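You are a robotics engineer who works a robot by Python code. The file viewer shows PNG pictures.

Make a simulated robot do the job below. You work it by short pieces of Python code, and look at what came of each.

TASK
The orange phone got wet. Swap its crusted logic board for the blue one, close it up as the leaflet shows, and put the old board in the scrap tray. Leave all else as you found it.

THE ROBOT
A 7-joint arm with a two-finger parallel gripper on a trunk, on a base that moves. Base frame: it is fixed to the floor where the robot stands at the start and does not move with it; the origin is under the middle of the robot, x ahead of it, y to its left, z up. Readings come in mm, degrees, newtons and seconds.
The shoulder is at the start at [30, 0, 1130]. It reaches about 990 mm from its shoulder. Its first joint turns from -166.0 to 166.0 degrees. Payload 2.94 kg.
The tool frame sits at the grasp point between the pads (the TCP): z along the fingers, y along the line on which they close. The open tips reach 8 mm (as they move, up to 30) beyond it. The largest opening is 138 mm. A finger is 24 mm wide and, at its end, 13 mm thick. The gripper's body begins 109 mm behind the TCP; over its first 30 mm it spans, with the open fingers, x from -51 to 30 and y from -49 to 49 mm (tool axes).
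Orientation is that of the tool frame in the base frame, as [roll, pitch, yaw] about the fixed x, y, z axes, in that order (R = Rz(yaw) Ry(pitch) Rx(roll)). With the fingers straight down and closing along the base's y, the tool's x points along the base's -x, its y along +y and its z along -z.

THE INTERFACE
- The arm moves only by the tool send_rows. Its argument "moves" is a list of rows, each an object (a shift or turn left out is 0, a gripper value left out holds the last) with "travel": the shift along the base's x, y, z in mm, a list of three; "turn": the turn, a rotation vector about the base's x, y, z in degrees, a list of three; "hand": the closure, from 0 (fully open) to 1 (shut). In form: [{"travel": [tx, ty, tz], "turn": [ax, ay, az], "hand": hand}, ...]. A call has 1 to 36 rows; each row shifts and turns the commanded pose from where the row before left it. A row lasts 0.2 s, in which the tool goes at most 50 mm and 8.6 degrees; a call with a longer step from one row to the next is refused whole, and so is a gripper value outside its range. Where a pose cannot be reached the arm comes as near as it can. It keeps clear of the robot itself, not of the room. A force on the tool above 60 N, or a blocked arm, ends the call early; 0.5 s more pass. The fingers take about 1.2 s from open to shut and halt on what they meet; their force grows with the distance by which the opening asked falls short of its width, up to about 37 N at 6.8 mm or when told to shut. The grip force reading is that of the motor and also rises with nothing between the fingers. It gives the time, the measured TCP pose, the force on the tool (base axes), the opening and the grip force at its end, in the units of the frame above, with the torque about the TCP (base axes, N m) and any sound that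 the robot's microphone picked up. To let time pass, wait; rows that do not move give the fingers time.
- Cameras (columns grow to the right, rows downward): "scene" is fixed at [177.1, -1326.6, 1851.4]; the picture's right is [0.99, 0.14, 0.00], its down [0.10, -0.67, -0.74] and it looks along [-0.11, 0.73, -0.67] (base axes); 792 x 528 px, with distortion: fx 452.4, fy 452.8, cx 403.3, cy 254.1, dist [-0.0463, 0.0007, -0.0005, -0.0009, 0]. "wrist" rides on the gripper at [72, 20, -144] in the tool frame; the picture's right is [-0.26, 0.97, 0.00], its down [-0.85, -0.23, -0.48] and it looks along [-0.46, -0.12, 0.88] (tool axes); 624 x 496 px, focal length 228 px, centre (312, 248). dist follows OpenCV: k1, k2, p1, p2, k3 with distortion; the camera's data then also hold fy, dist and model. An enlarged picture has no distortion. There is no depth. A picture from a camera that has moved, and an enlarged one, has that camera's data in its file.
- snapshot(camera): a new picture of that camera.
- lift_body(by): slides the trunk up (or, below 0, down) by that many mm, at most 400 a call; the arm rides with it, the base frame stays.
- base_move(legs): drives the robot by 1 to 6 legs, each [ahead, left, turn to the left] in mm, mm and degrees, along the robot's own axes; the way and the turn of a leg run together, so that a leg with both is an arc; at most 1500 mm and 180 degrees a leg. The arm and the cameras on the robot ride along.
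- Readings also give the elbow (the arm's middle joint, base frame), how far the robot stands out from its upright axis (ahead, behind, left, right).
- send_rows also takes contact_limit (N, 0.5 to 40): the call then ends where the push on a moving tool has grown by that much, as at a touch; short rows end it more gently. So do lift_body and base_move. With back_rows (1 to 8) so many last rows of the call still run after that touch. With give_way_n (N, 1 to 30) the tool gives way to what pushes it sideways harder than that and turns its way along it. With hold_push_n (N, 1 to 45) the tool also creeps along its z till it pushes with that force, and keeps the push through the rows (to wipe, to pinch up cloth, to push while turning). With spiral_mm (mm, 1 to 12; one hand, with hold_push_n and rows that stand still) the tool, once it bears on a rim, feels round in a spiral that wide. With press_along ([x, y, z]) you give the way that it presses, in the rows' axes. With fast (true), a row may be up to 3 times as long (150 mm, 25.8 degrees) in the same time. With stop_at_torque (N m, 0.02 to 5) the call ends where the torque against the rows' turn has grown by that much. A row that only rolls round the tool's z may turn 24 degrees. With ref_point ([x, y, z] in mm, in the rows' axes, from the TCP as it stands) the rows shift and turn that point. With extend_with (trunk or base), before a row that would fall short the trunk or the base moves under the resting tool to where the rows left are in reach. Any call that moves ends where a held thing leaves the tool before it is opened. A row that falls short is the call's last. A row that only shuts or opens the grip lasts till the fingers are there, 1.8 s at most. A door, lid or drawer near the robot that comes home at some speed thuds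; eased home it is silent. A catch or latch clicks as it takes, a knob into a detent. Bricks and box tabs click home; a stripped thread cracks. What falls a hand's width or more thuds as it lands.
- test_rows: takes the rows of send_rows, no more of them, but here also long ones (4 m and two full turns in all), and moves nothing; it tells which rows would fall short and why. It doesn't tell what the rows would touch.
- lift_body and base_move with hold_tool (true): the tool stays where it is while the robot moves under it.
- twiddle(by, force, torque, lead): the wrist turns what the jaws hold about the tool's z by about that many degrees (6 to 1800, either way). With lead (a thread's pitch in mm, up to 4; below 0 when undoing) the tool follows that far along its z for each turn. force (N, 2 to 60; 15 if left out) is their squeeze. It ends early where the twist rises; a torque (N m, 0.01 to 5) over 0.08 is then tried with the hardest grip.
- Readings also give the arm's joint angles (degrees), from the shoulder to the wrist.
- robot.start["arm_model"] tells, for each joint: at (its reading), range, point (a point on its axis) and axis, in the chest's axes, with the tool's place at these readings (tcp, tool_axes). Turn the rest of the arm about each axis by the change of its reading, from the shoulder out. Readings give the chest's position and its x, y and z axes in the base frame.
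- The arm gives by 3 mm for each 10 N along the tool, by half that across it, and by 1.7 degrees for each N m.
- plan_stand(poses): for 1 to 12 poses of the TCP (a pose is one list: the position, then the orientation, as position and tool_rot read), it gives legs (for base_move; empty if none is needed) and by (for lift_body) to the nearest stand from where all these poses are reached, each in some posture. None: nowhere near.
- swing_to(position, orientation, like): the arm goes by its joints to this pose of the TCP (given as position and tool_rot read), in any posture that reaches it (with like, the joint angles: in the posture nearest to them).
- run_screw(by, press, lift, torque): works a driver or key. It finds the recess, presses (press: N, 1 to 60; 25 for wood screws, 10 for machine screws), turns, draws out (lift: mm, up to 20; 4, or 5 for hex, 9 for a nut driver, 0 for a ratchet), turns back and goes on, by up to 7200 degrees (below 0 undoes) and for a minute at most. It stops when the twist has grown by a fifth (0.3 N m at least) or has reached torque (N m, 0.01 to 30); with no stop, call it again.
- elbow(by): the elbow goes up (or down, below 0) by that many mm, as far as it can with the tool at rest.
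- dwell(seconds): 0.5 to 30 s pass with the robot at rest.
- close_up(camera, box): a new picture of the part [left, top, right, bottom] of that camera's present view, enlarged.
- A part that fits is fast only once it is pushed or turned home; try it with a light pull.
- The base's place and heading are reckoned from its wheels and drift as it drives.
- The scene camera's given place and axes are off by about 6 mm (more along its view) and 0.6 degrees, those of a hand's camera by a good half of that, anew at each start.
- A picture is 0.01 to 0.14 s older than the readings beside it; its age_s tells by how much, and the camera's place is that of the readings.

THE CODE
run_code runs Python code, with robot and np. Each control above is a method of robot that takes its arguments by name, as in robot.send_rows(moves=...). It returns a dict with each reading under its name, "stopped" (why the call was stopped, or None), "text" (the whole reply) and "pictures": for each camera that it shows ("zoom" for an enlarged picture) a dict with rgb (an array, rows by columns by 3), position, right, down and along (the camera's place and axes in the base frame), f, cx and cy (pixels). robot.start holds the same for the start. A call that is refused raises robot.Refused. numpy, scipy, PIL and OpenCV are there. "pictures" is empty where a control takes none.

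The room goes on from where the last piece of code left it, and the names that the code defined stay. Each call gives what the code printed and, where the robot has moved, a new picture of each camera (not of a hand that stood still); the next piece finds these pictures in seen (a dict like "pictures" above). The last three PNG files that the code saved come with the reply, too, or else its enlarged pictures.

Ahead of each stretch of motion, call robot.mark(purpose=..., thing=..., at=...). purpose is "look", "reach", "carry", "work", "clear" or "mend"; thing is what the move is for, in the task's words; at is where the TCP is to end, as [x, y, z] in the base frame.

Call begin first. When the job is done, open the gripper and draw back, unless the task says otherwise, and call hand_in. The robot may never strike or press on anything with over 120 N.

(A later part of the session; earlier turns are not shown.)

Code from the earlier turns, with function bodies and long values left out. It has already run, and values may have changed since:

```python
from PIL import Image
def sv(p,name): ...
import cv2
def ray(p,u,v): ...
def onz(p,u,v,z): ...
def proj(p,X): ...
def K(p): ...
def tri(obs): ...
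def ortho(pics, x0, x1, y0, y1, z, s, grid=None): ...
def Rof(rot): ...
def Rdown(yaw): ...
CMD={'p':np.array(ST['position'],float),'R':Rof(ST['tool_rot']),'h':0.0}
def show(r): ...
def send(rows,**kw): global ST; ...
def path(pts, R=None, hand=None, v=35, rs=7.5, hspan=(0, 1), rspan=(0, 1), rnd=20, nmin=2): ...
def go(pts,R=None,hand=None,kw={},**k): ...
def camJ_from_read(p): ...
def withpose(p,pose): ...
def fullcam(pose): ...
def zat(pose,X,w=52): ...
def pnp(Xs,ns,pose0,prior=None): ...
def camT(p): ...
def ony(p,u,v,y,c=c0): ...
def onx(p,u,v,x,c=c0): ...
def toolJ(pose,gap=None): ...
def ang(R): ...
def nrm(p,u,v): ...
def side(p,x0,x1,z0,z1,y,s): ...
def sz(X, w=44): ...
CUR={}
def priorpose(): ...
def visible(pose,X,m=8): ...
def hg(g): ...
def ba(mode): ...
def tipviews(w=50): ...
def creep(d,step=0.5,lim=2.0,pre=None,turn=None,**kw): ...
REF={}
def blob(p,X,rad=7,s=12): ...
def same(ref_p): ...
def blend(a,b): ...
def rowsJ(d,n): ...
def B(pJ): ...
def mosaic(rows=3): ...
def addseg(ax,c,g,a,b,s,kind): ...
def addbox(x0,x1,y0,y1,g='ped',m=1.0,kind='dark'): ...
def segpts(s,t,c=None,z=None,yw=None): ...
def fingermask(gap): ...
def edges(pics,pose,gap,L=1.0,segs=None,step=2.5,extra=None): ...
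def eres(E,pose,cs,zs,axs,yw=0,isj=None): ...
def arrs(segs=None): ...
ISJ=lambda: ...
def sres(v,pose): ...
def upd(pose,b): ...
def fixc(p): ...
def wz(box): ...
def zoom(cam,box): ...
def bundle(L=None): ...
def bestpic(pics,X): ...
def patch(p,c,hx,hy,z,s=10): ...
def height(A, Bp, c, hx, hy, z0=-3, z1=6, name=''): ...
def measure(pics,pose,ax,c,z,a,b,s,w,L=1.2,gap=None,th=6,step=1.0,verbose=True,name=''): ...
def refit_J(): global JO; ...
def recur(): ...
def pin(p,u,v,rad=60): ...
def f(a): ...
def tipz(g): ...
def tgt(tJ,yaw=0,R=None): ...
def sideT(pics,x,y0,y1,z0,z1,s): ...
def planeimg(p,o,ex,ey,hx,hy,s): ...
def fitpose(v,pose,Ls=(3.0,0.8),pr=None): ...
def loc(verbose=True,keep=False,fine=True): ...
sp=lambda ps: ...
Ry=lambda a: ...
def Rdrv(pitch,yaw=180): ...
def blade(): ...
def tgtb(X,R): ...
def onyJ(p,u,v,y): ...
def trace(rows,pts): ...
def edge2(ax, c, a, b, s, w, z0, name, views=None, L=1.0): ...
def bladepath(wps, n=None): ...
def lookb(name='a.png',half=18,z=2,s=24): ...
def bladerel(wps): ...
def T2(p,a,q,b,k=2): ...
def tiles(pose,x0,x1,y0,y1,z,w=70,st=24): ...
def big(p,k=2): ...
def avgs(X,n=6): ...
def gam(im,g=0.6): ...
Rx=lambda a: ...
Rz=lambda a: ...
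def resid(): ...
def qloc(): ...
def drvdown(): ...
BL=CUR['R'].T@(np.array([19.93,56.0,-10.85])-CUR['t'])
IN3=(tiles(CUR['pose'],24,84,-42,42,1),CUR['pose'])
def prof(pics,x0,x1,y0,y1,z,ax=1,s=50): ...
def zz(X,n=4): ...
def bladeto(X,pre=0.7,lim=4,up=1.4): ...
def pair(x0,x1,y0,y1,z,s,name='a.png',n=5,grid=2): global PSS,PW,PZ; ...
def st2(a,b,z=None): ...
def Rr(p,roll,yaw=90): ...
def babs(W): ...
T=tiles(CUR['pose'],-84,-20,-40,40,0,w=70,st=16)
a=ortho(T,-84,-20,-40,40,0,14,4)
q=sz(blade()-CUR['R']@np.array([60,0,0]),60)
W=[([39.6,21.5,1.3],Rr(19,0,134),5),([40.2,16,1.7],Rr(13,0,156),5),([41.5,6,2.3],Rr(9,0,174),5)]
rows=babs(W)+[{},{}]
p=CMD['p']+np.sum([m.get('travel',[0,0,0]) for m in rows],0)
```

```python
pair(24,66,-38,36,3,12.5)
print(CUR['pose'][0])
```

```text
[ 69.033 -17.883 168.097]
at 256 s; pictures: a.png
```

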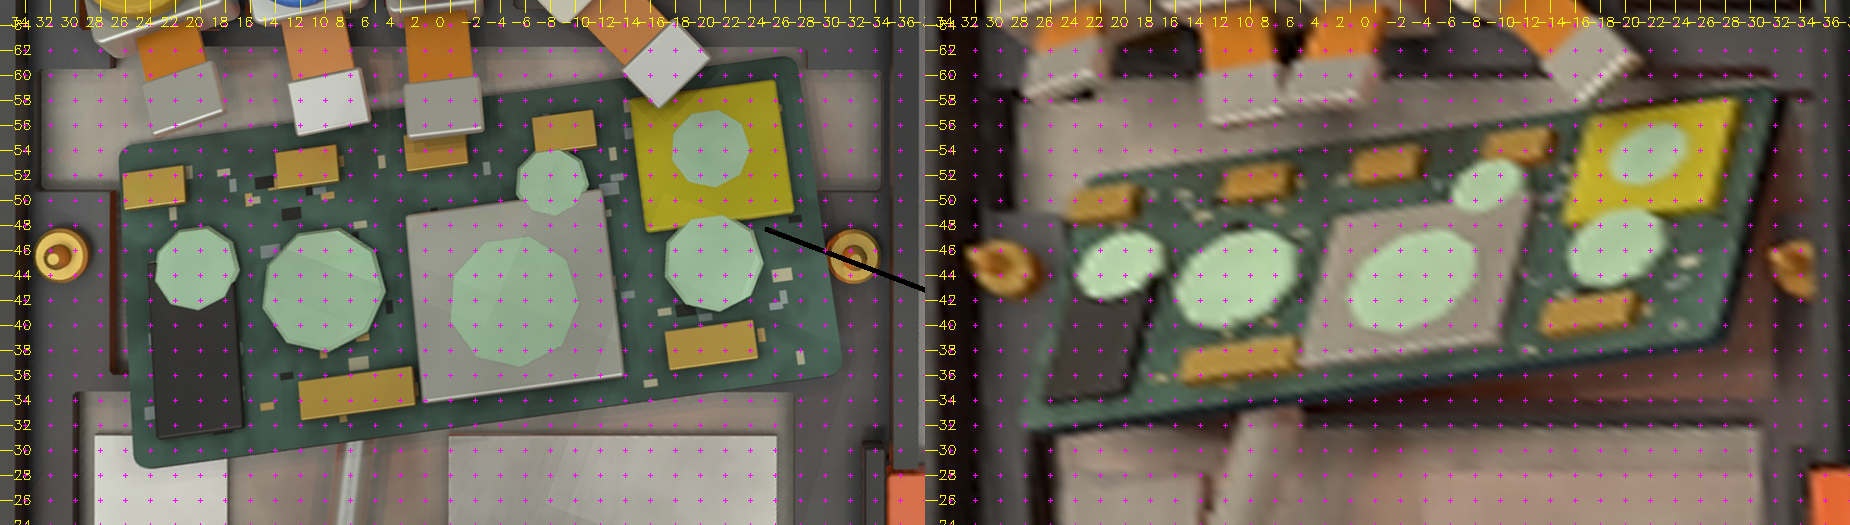

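```python
for n,a,b in [('near+y',(28.3,25.0),(31.7,28.1)),('near-y',(36.1,-31.4),(39.0,-27.4)),('far-y',(61.7,-27.4),(59.2,-32.0)),('sockY',(51.0,23.7),(49.6,21.7)),('sockW',(55.4,-9.1),(54.2,-11.6)),('sockF',(34.5,7.5),(37.3,10.0)),('sockB',(38.4,-20.8),(41.0,-17.8)),
   ('ycon+',(55.2,23.5),(57.9,27.7)),('ycon-',(57.1,18.1),(59.3,21.5)),('bcon+',(55.1,12.2),(55.9,12.2)),('rcon+',(55.0,3.3),(57.5,7.0))]:
    print(n,st2(a,b))
```

```text
near+y (array([29.48, 23.79,  6.94]), 0.26)
near-y (array([ 36.96, -31.2 ,   6.55]), 0.18)
far-y (array([ 61.48, -27.61,  -1.02]), 0.05)
sockY (array([50.78, 24.24,  0.82]), 0.02)
sockW (array([55.32, -9.05,  0.79]), 0.12)
sockF (array([35.43,  6.81,  6.07]), 0.36)
sockB (array([ 39.19, -20.9 ,   5.96]), 0.28)
ycon+ (array([55.49, 22.44,  7.46]), 0.1)
ycon- (array([57.33, 17.34,  6.58]), 0.04)
bcon+ (array([55.41, 11.93,  3.45]), 0.33)
rcon+ (array([55.37,  2.78,  6.74]), 0.07)
at 256 s; pictures: none, as the robot has not moved
```

```python
b=blade();q=sz(b-CUR['R']@np.array([60,0,0]),56);im=q['rgb'].copy()
for s_ in [0,8,36,38,40,110,114,118,122]:
    u,v=proj(q,b-CUR['R']@np.array([s_,0,4 if s_>20 else 0]));cv2.drawMarker(im,(int(round(u)),int(round(v))),(255,0,255),cv2.MARKER_CROSS,7,1)
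Image.fromarray(cv2.resize(im,None,fx=2,fy=2,interpolation=cv2.INTER_CUBIC)).save('a.png')
```

```text
at 256 s; pictures: a.png
```

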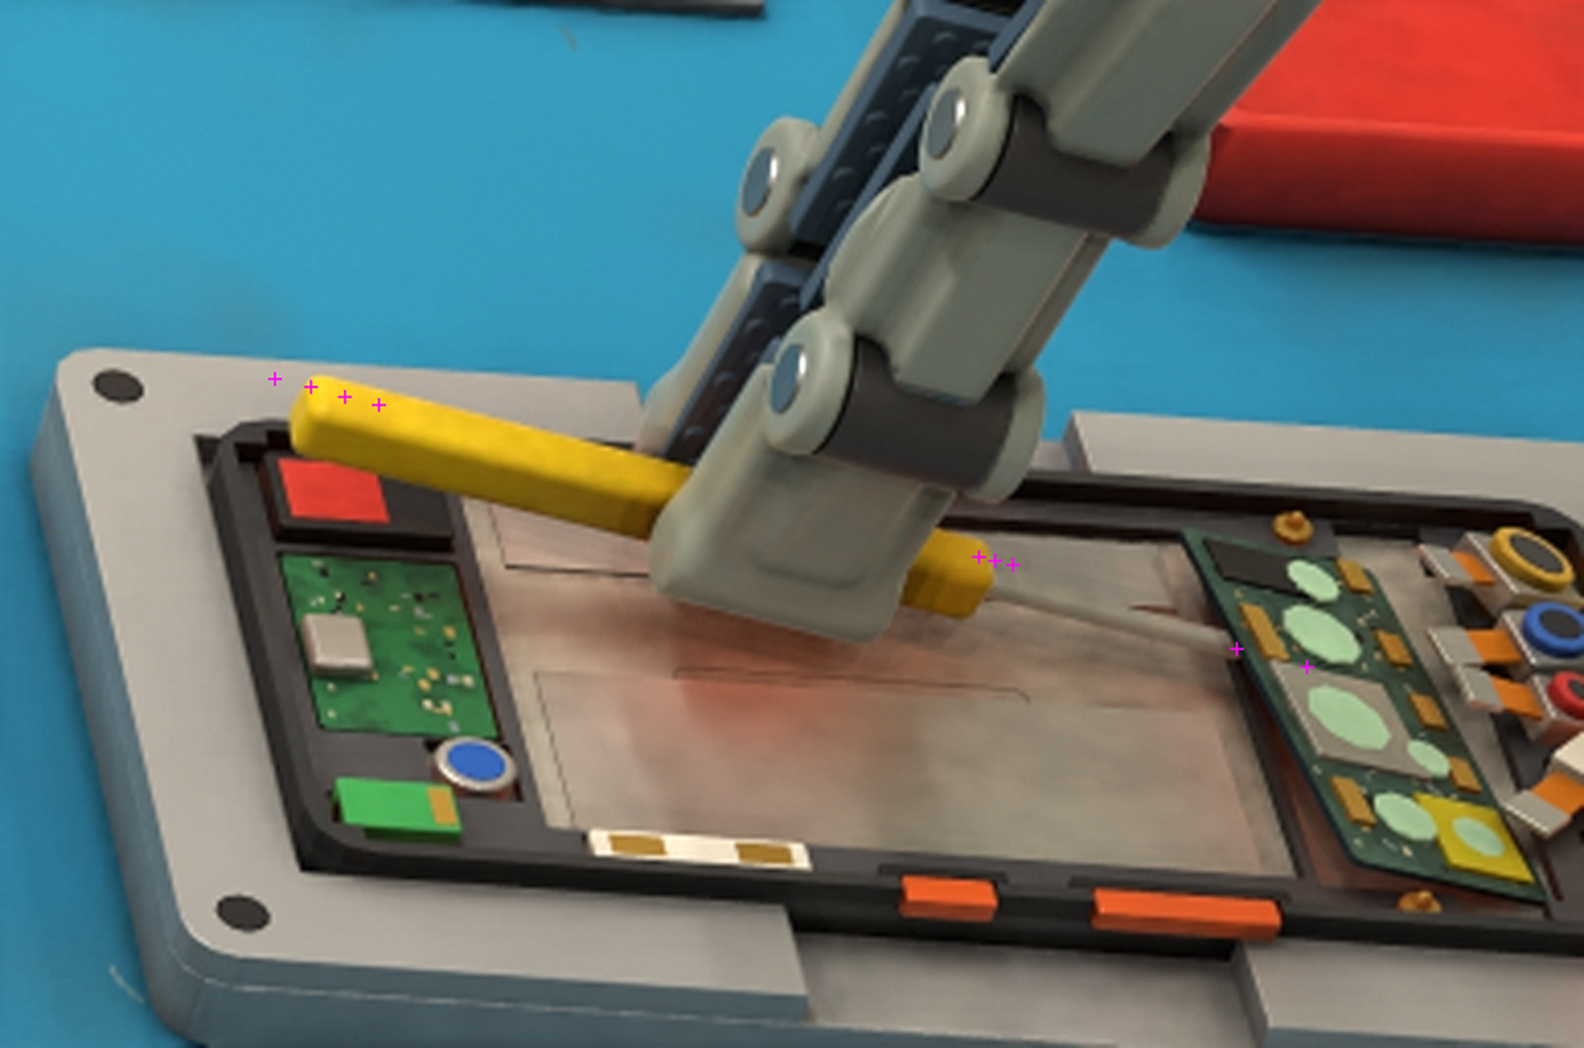

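```python
W=[([41.5,5.8,0.9],Rr(9,0,176),2),([42.2,-3.2,0.9],Rr(8,0,184),6)]
rows=babs(W)+[{},{}]
p=CMD['p']+np.sum([m.get('travel',[0,0,0]) for m in rows],0)
robot.mark(purpose='work',thing='old logic board',at=p.tolist())
send(rows,contact_limit=4)
qloc();print(blade())
pair(22,66,-40,36,2,12)
```

```text
t 258.3 pos [594.0, -196.7, 898.8] rot [-179.8, 8.3, 6.7] F [0.9, 0.3, 0.5] M [-0.04, 0.01, -0.01] gap 8.0 grip 36.8 stop None | cmd [ 593.206 -197.028  898.72 ]
   >> mean force: [-0.03, -0.43, -0.07]
   >> joints allow a turn about the tool's z of: [360.0, -30.0]
edges 164 med 0.027 inl 0.98 scr 2 TCP [-19.493  -8.177  34.01 ] ang [ -12.61    0.01 -175.69] tip [-23.238  -8.301   8.025] | read-vis [ 1.193  0.062 -1.251] [-0.091  0.093 -0.046] cmd-vis [ 0.384 -0.225 -1.33 ] [-0.218 -0.169 -0.018]
[41.164 -3.794  1.208]
at 258 s; pictures: scene, wrist, a.png
```

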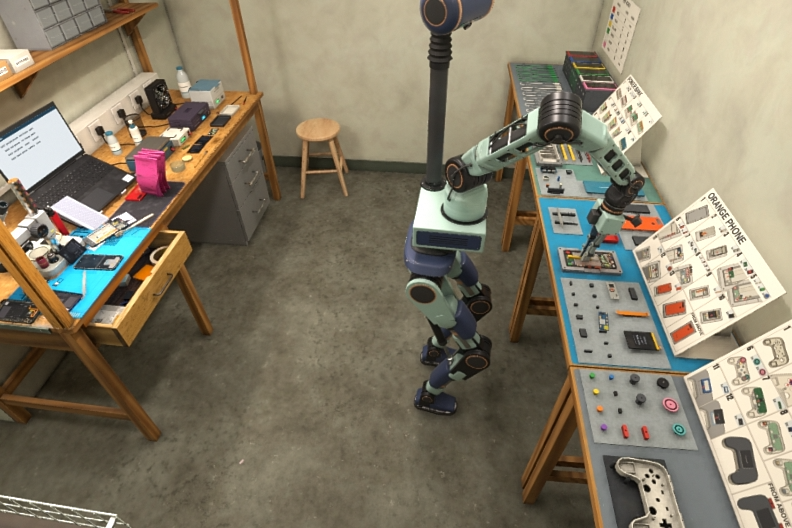

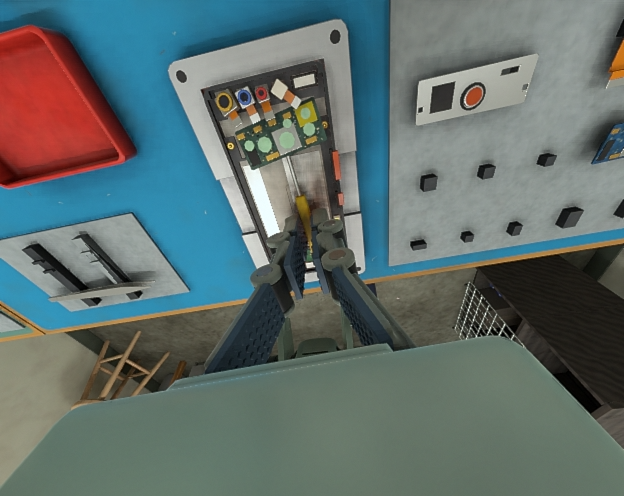

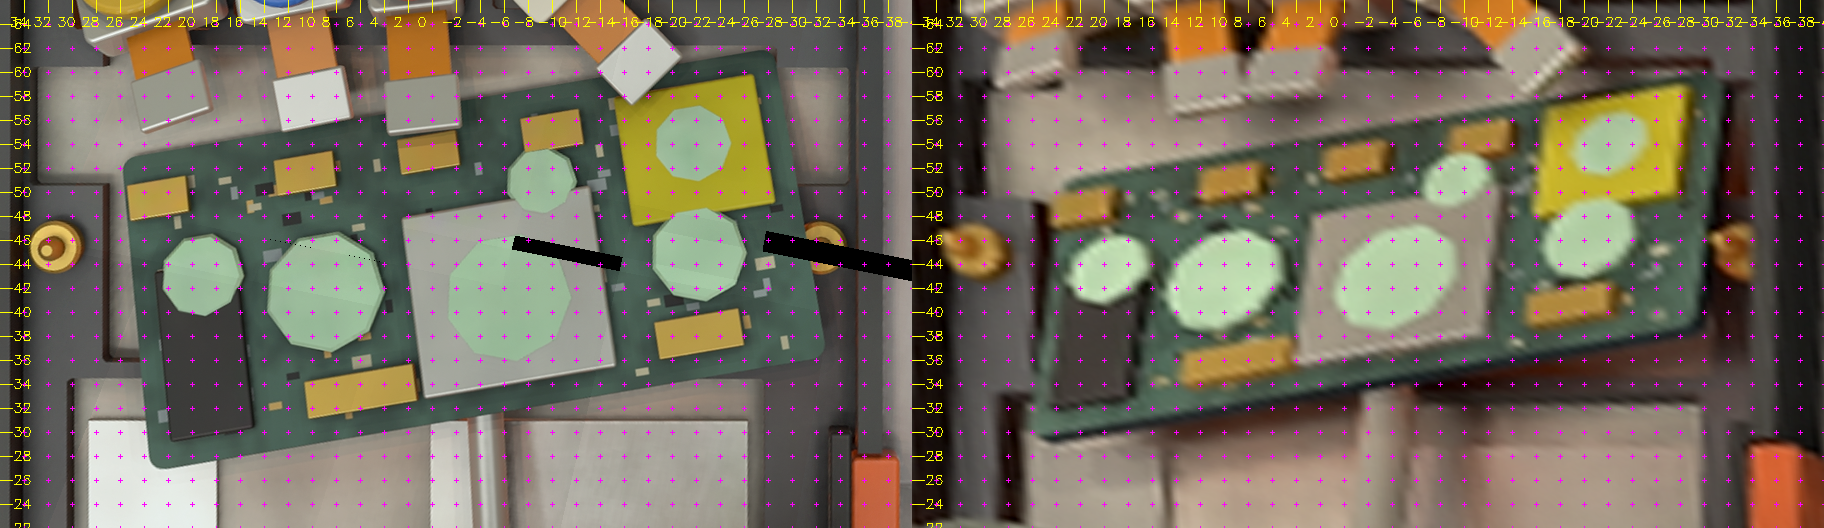

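```python
W=[([41.6,-3.5,3.0],Rr(6,0,184.2),3),([44.5,-1.5,3.7],Rr(1.0,0,184.2),5)]
rows=babs(W)+[{},{}]
p=CMD['p']+np.sum([m.get('travel',[0,0,0]) for m in rows],0)
robot.mark(purpose='carry',thing='flat driver as a prop under the old board',at=(p-[0,0,0.9]).tolist())
send(rows,contact_limit=3)
qloc();print(blade(),blade()-CUR['R']@np.array([118,0,0]))
pair(22,66,-40,36,3,12)
q=sz(blade()-CUR['R']@np.array([55,0,0]),56);Image.fromarray(cv2.resize(q['rgb'],None,fx=2,fy=2,interpolation=cv2.INTER_CUBIC)).save('b.png')
```

```text
t 260.6 pos [593.6, -193.1, 892.5] rot [-179.8, 1.1, 7.1] F [-0.2, -0.6, 0.0] M [0.01, 0.01, 0.0] gap 8.0 grip 36.3 stop None | cmd [ 592.949 -195.197  893.547]
   >> mean force: [-0.22, 0.26, -0.17]
   >> joints allow a turn about the tool's z of: [360.0, -30.0]
edges 159 med 0.025 inl 0.97 scr 2 TCP [-19.239  -5.526  27.272] ang [  -1.668    0.043 -175.723] tip [-19.737  -5.531   1.022] | read-vis [ 0.72   1.026 -0.812] [ 0.13   0.024 -0.042] cmd-vis [-0.035 -1.035  0.235] [-0.012 -0.04  -0.238]
[44.979 -0.561  2.254] [-72.673  -9.344   4.489]
at 261 s; pictures: scene, wrist, a.png, b.png
```

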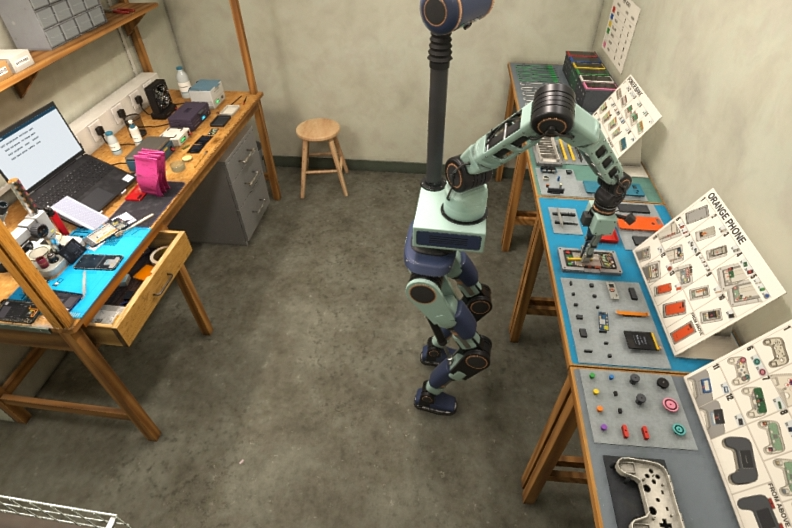

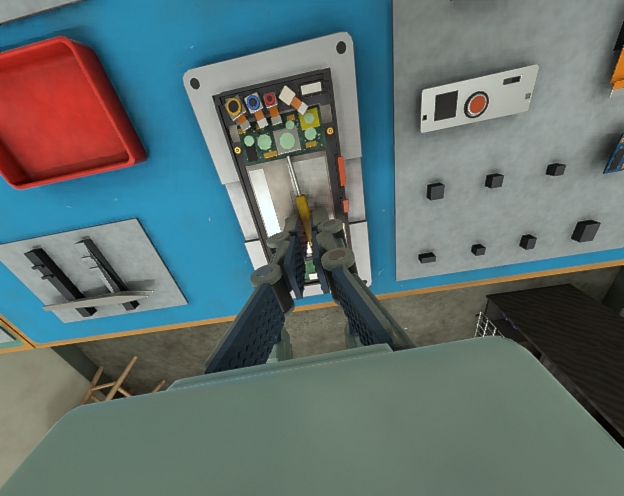

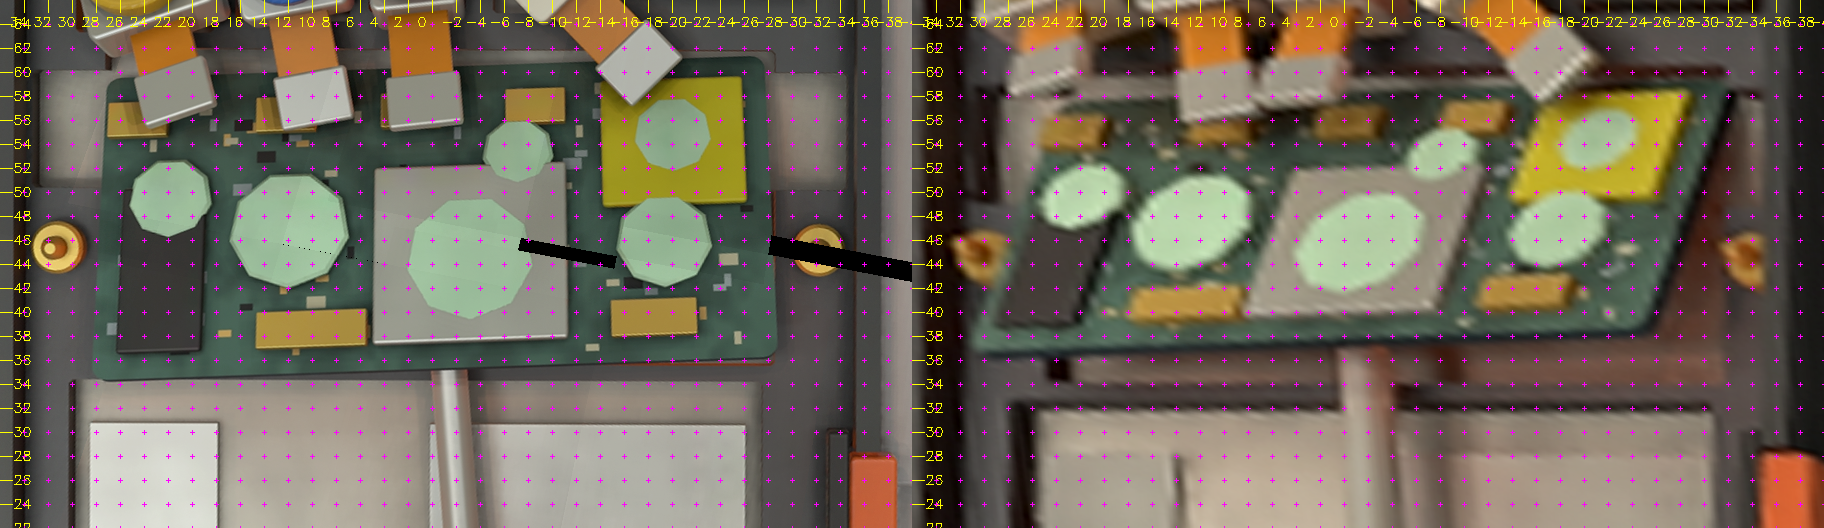

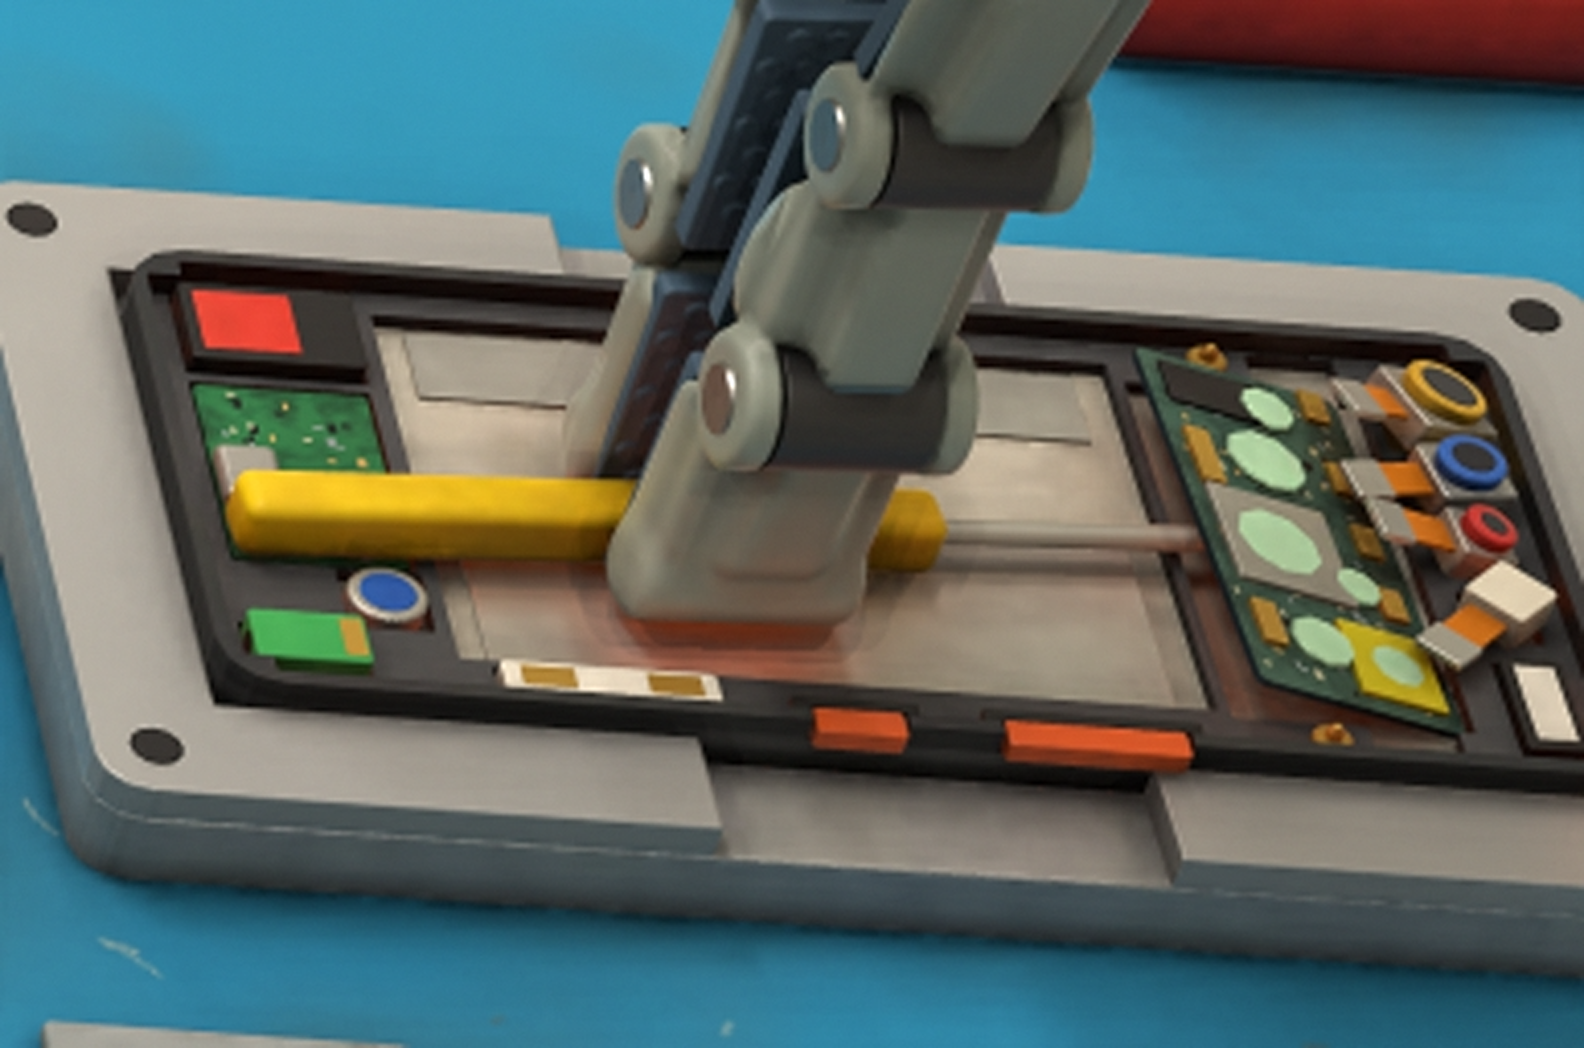

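```python
for n,a,b in [('near+y',(34.3,28.2),(37.0,31.0)),('near-y',(36.2,-28.7),(38.7,-25.3)),('far-y',(61.3,-27.5),(58.7,-32.0)),('sockF',(38.7,9.3),(41.0,12.4)),('sockB',(39.6,-18.5),(41.8,-15.2)),('sockY',(56.1,24.4),(55.0,22.7)),('sockW',(57.2,-8.5),(56.1,-10.9))]:
    print(n,st2(a,b))
```

```text
near+y (array([34.9 , 26.97,  6.64]), 0.24)
near-y (array([ 36.76, -28.69,   6.2 ]), 0.27)
far-y (array([ 61.25, -27.54,  -1.14]), 0.27)
sockF (array([39.09,  8.61,  6.38]), 0.12)
sockB (array([ 39.98, -18.63,   6.14]), 0.15)
sockY (array([56.11, 24.95,  1.03]), 0.03)
sockW (array([57.3 , -8.35,  0.75]), 0.05)
at 261 s; pictures: none, as the robot has not moved
```

```python
send(rowsJ([0.5,0,-1.2],3)+[{}],contact_limit=2.5)
qloc();print(blade(),blade()-CUR['R']@np.array([118,0,0]))
REF['driver_bay']=dict(t=CUR['t'].copy(),R=CUR['R'].copy(),cmd=CMD['p'].copy(),cR=CMD['R'].copy(),BL=BL.copy(),tip=blade())
```

```text
t 261.6 pos [595.2, -193.3, 894.3] rot [-179.8, 1.1, 7.1] F [0.5, -0.5, 0.1] M [-0.01, 0.02, -0.01] gap 8.0 grip 36.8 stop None | cmd [ 593.449 -195.172  892.347]
   >> joints allow a turn about the tool's z of: [360.0, -30.0]
edges 159 med 0.025 inl 0.97 scr 2 TCP [-18.199  -5.242  27.26 ] ang [  -1.664    0.069 -175.714] tip [-18.697  -5.24    1.011] | read-vis [1.269 0.463 0.999] [ 0.113  0.027 -0.051] cmd-vis [-0.574 -1.319 -0.953] [-0.029 -0.038 -0.248]
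[46.018 -0.259  2.246] [-71.632  -9.062   4.474]
at 262 s; pictures: scene, wrist, 1832_zoom.png, 1833_zoom.png, 1834_zoom.png
```

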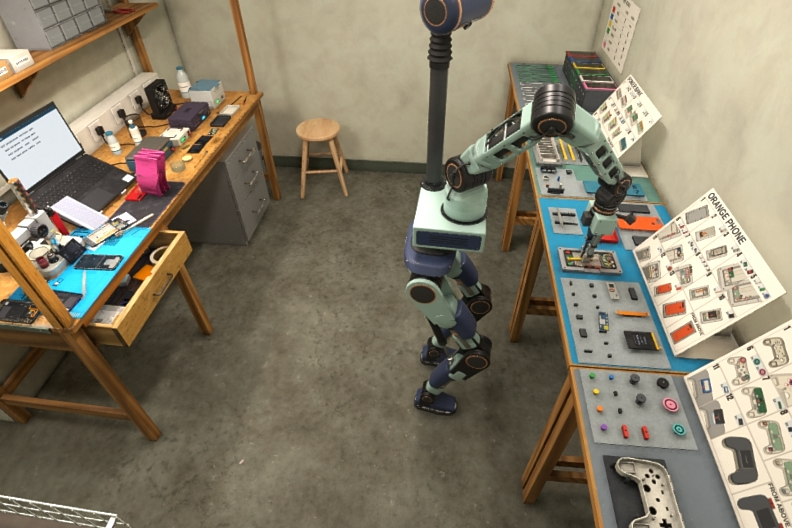

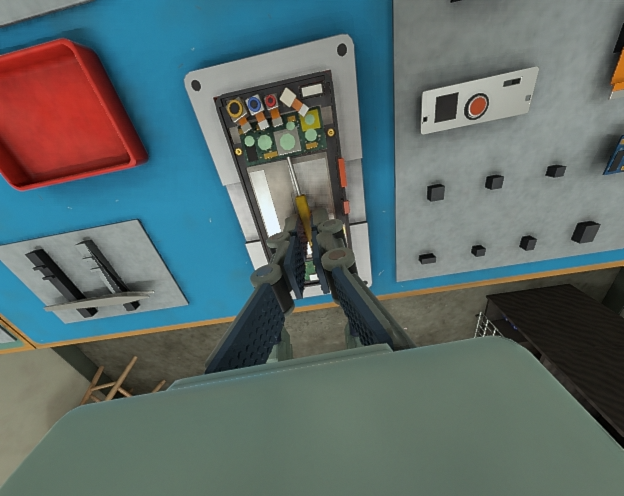

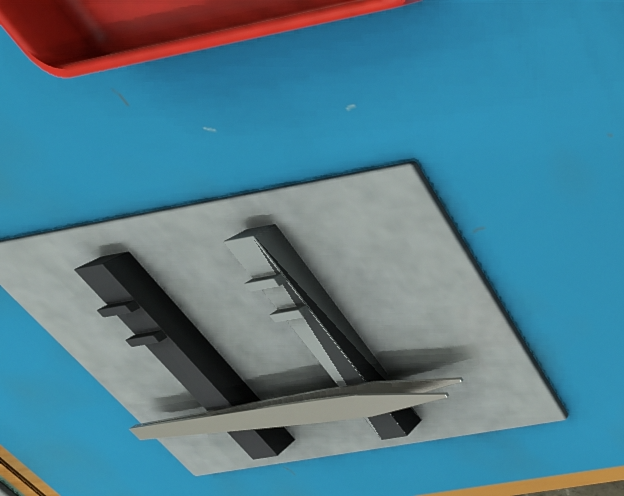

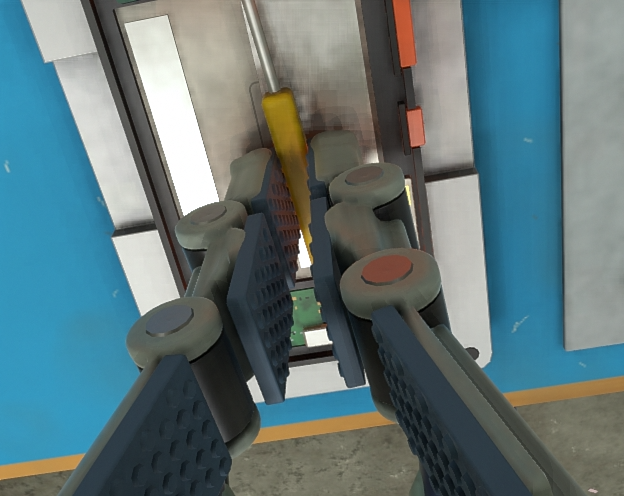

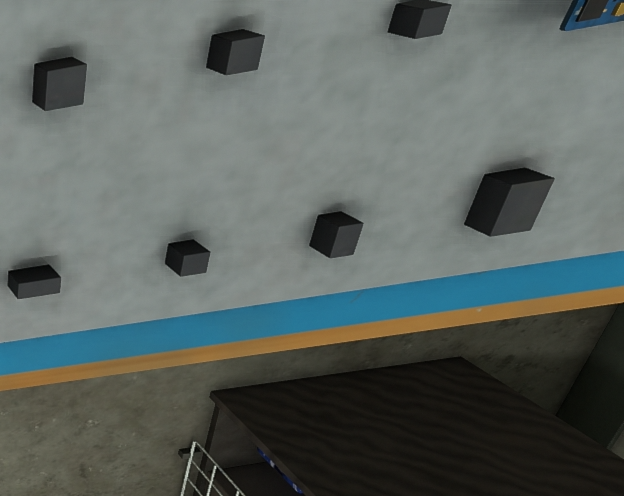

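```python
p1=CMD['p'].copy()
p,R=tgt([41,-0.6,3.3+tipz(66)+5.0],180)
robot.mark(purpose='reach',thing='old logic board',at=(p-[0,0,4.8]).tolist())
rows=[{'hand':hg(17)},{}]
send(rows)
rows=path([p1+[0,0,22],p+[-12,0,14],p],R,hand=hg(65),v=18,rnd=14,hspan=(0.25,0.8),rspan=(0.25,0.9))+[{},{}]
send(rows)
qloc()
pair(22,66,-40,40,3,11.5)
```

```text
t 262.8 pos [595.2, -193.3, 894.3] rot [-179.8, 1.1, 7.1] F [-0.3, -0.4, 0.1] M [0.01, -0.01, 0.01] gap 16.8 grip 0.1 stop None | cmd [ 593.449 -195.172  892.347]
   >> mean force: [-0.25, 0.07, 0.29]
   >> joints allow a turn about the tool's z of: [360.0, -30.0]
t 264.7 pos [653.5, -186.5, 901.0] rot [-179.8, -0.2, 2.7] F [0.6, 0.0, 0.7] M [-0.04, 0.02, 0.0] gap 65.6 grip 0.1 stop None | cmd [ 652.341 -187.571  900.601]
   >> mean force: [0.15, -0.36, -0.29]
   >> joints allow a turn about the tool's z of: [360.0, -30.0]
edges 132 med 0.038 inl 0.98 scr 3 TCP [40.86  -0.282 35.038] ang [ -0.227  -0.386 179.909] tip [40.929 -0.165  7.785] | read-vis [ 0.777 -0.625 -0.079] [-0.046 -0.056 -0.08 ] cmd-vis [-0.434 -1.637 -0.477] [-0.195  0.195 -0.08 ]
at 265 s; pictures: scene, wrist, a.png
```

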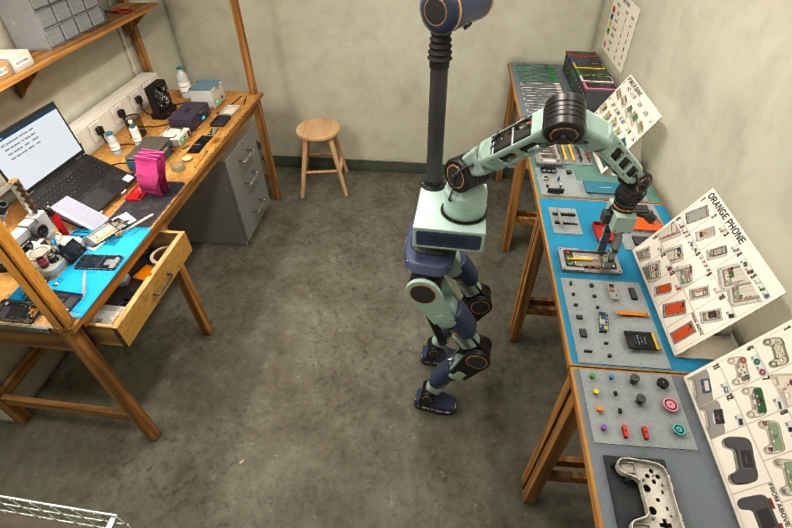

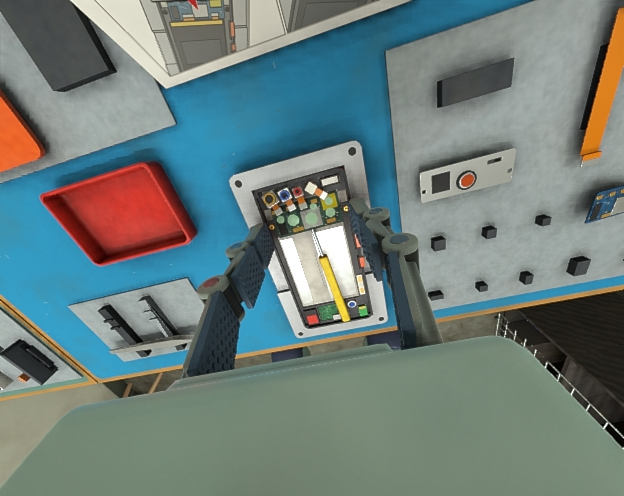

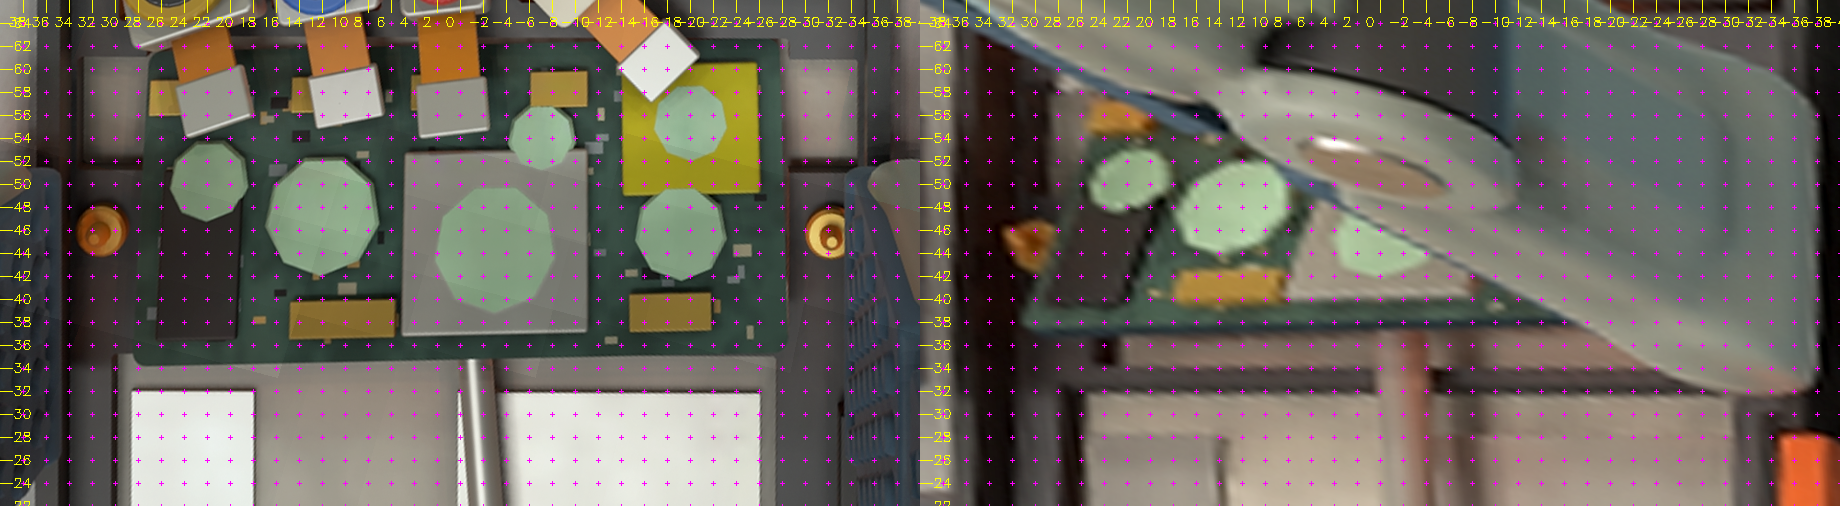

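```python
print(tipz(55),tipz(65))
dz=3.6+tipz(55)-CUR['t'][2]
send(rowsJ([0,0,dz],4)+[{},{}],contact_limit=4)
qloc();print(CUR['t'][2]-tipz(55))
Image.fromarray(tipviews(60)).save('a.png')
```

```text
28.061691553788762 27.311747870283753
t 266.1 pos [653.6, -187.7, 897.2] rot [-179.8, -0.2, 2.7] F [0.4, 0.1, 0.4] M [-0.01, 0.03, -0.02] gap 65.6 grip 0.0 stop None | cmd [ 652.341 -187.571  897.224]
   >> mean force: [0.06, 0.11, 0.28]
   >> joints allow a turn about the tool's z of: [360.0, -30.0]
edges 129 med 0.037 inl 0.98 scr 3 TCP [40.853 -0.415 32.291] ang [ -0.271  -0.383 179.912] tip [40.935 -0.299  5.038] | read-vis [ 0.824 -1.695 -1.131] [-0.044 -0.027 -0.083] cmd-vis [-0.427 -1.504 -1.107] [-0.194  0.223 -0.083]
4.229394909005151
at 266 s; pictures: scene, wrist, a.png
```

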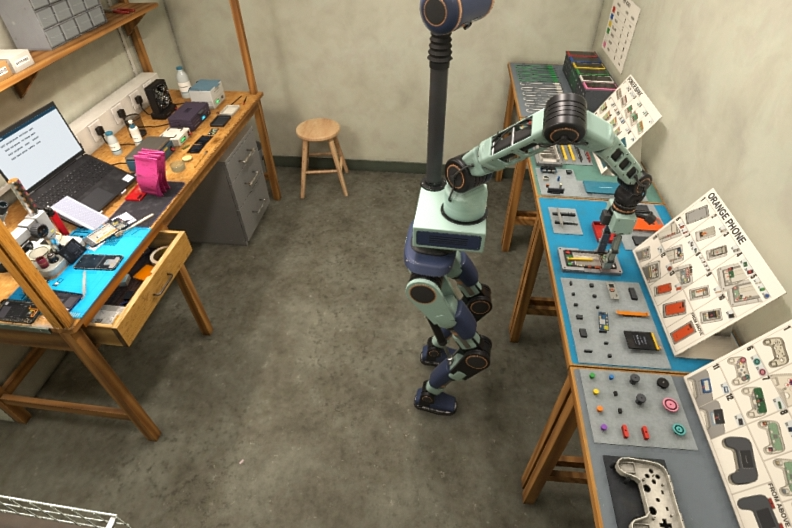

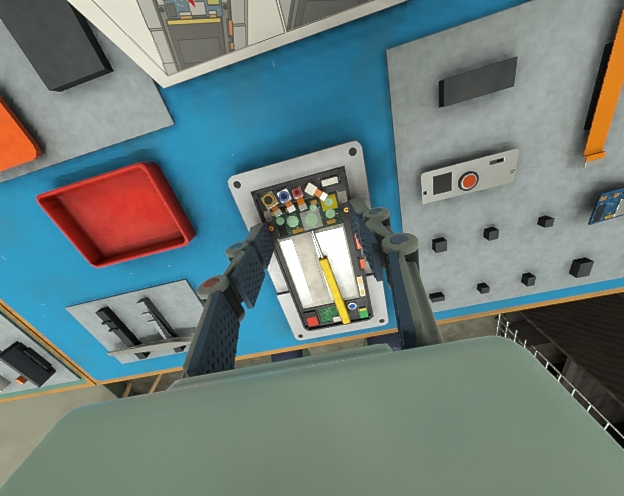

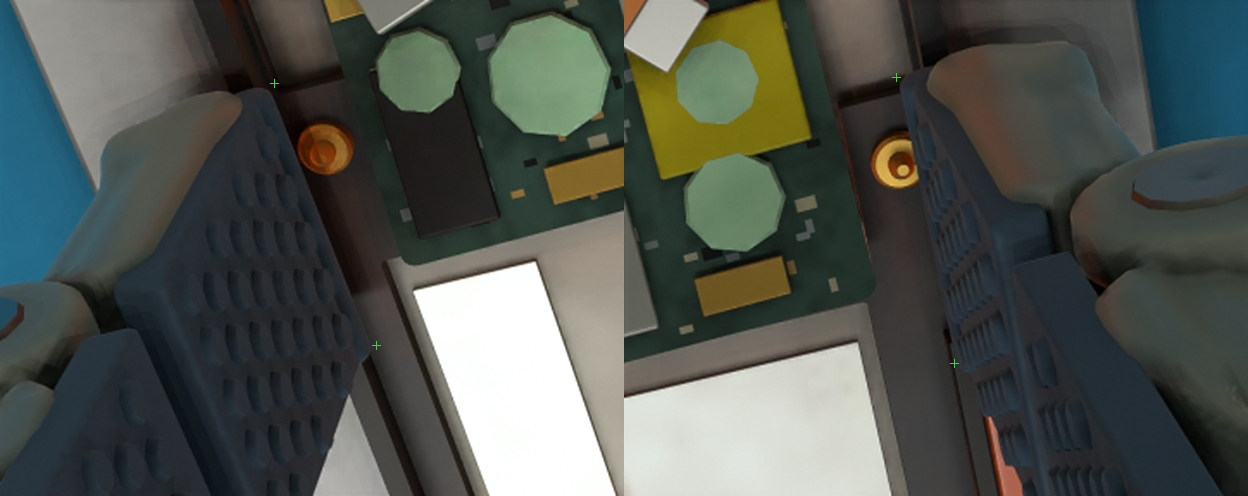

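```python
rows=[dict(travel=[0,0,-0.45],hand=hg(62)),dict(travel=[0,0,-0.45],hand=hg(58.5)),dict(hand=hg(55.5)),dict(hand=hg(52.5)),{},{}]
send(rows)
qloc();print(CUR['t'][2]-tipz(55))
pair(22,66,-40,40,3,11.5)
```

```text
t 267.7 pos [654.6, -186.3, 897.6] rot [-179.9, -0.2, 2.7] F [0.8, 0.8, 1.5] M [-0.02, -0.02, 0.01] gap 56.1 grip 12.6 stop None | cmd [ 652.341 -187.571  896.324]
   >> mean force: [-0.12, -0.03, 1.83]
   >> joints allow a turn about the tool's z of: [360.0, -30.0]
edges 132 med 0.039 inl 0.99 scr 3 TCP [40.787 -0.502 31.668] ang [ -0.373  -0.193 179.919] tip [40.903 -0.442  3.669] | read-vis [ 1.959 -0.261 -0.108] [-0.023  0.037 -0.089] cmd-vis [-0.36  -1.417 -1.384] [-0.072  0.287 -0.089]
3.6063317986718744
at 268 s; pictures: scene, wrist, a.png
```

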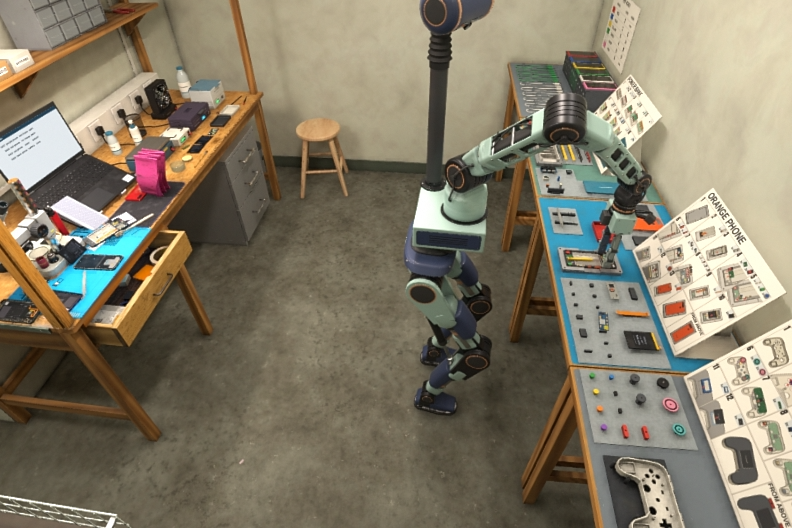

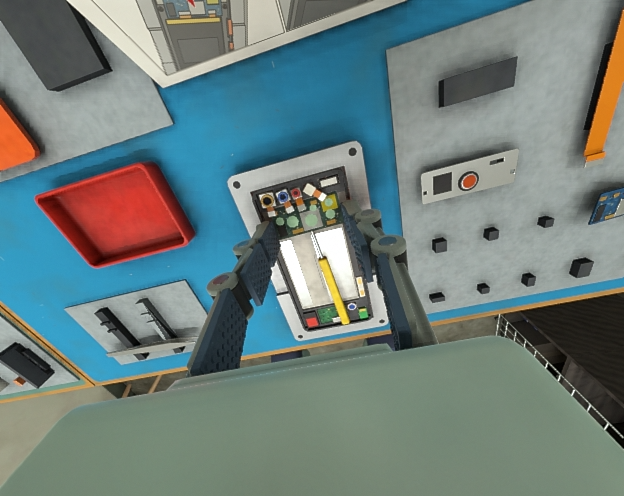

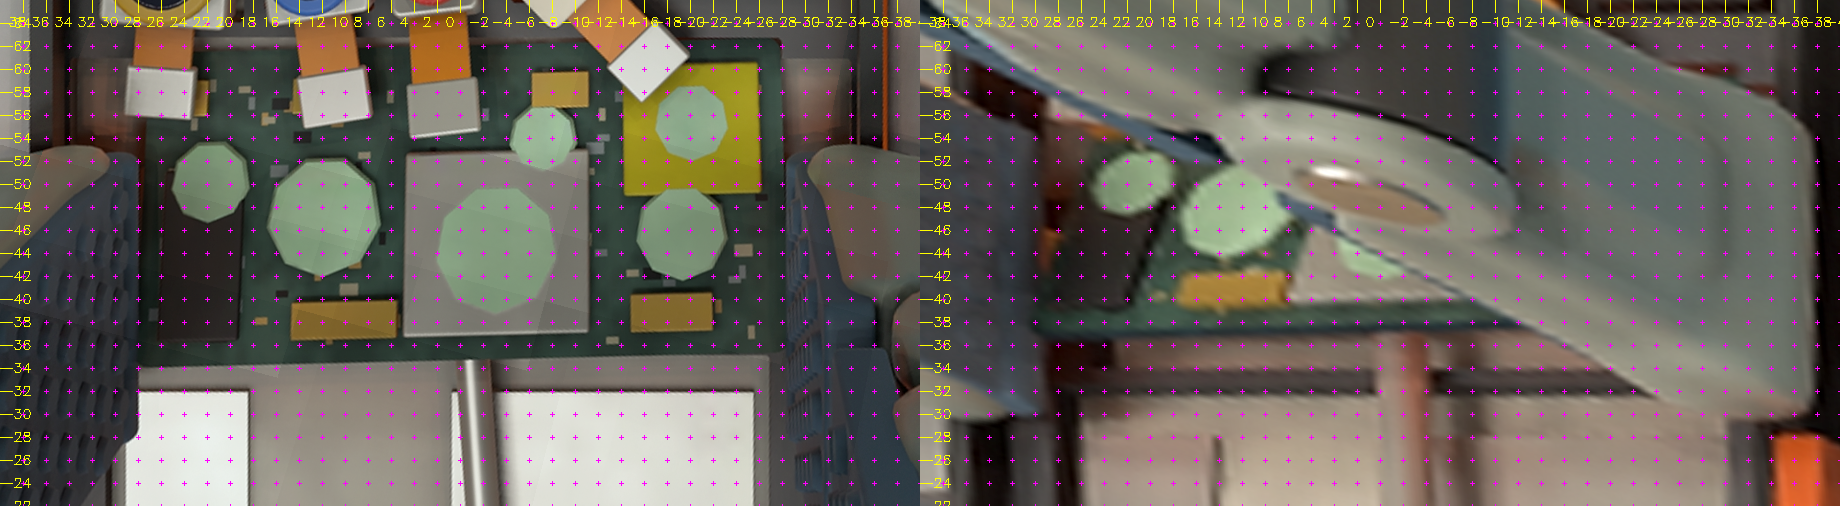

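```python
a=ortho(tiles(CUR['pose'],50,80,-24,36,2,w=56),50,80,-24,36,2,26,2)
Image.fromarray(gam(a,0.8)).save('a.png');print(CUR['pose'][0])
```

```text
[108.613 -21.94  176.679]
at 268 s; pictures: a.png
```

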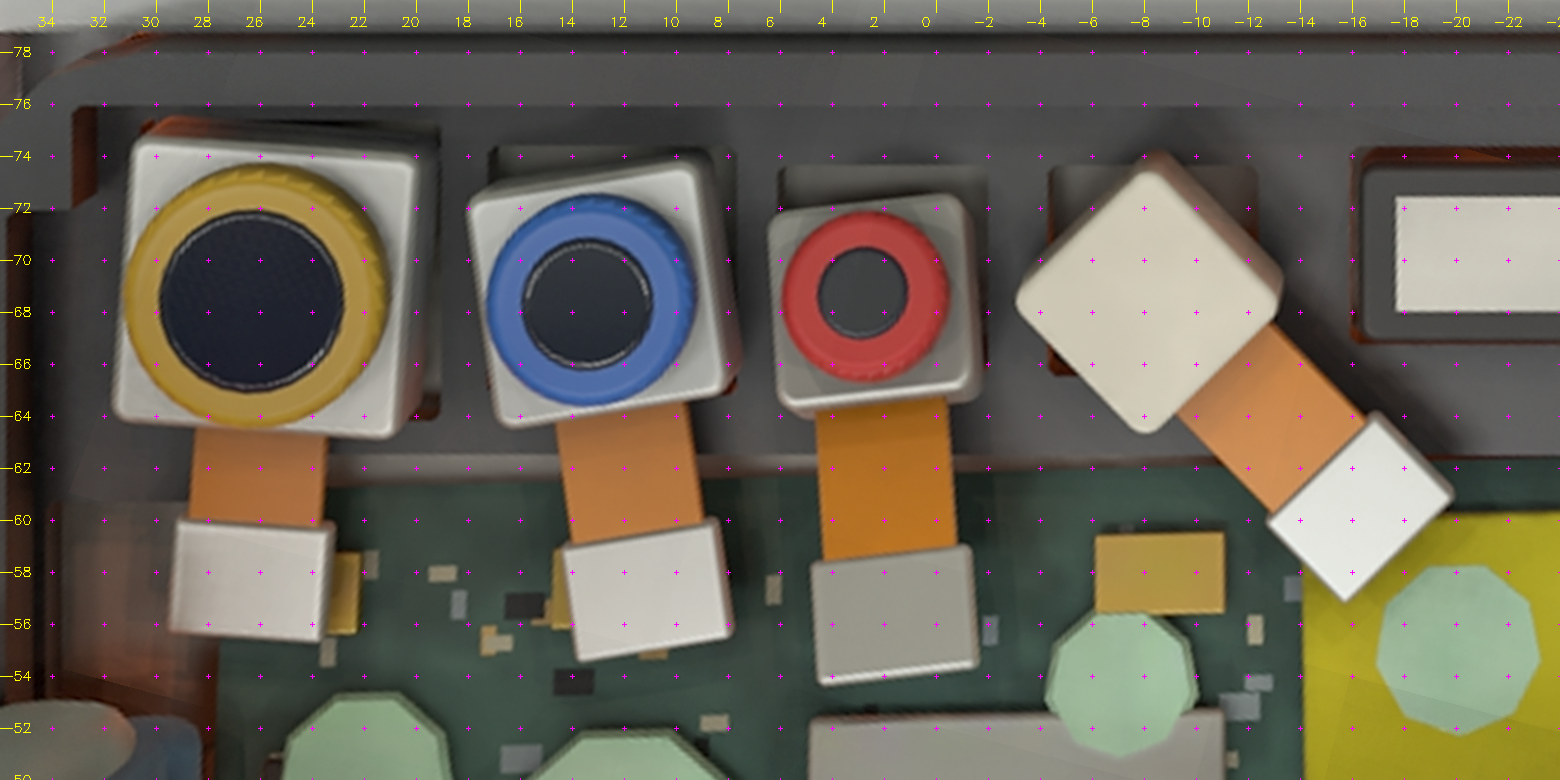

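```python
a=ortho(tiles(CUR['pose'],80,130,-170,-95,-3.9,w=90,st=30),80,130,-170,-95,-3.9,12,5)
Image.fromarray(gam(a,0.8)).save('a.png')
q=sz([30,-230,-5],130);Image.fromarray(cv2.resize(q['rgb'],None,fx=2,fy=2,interpolation=cv2.INTER_CUBIC)).save('b.png')
im=ortho([q],-80,140,-330,-80,-3.9,5,20);Image.fromarray(im).save('c.png')
```

```text
at 268 s; pictures: a.png, b.png, c.png
```

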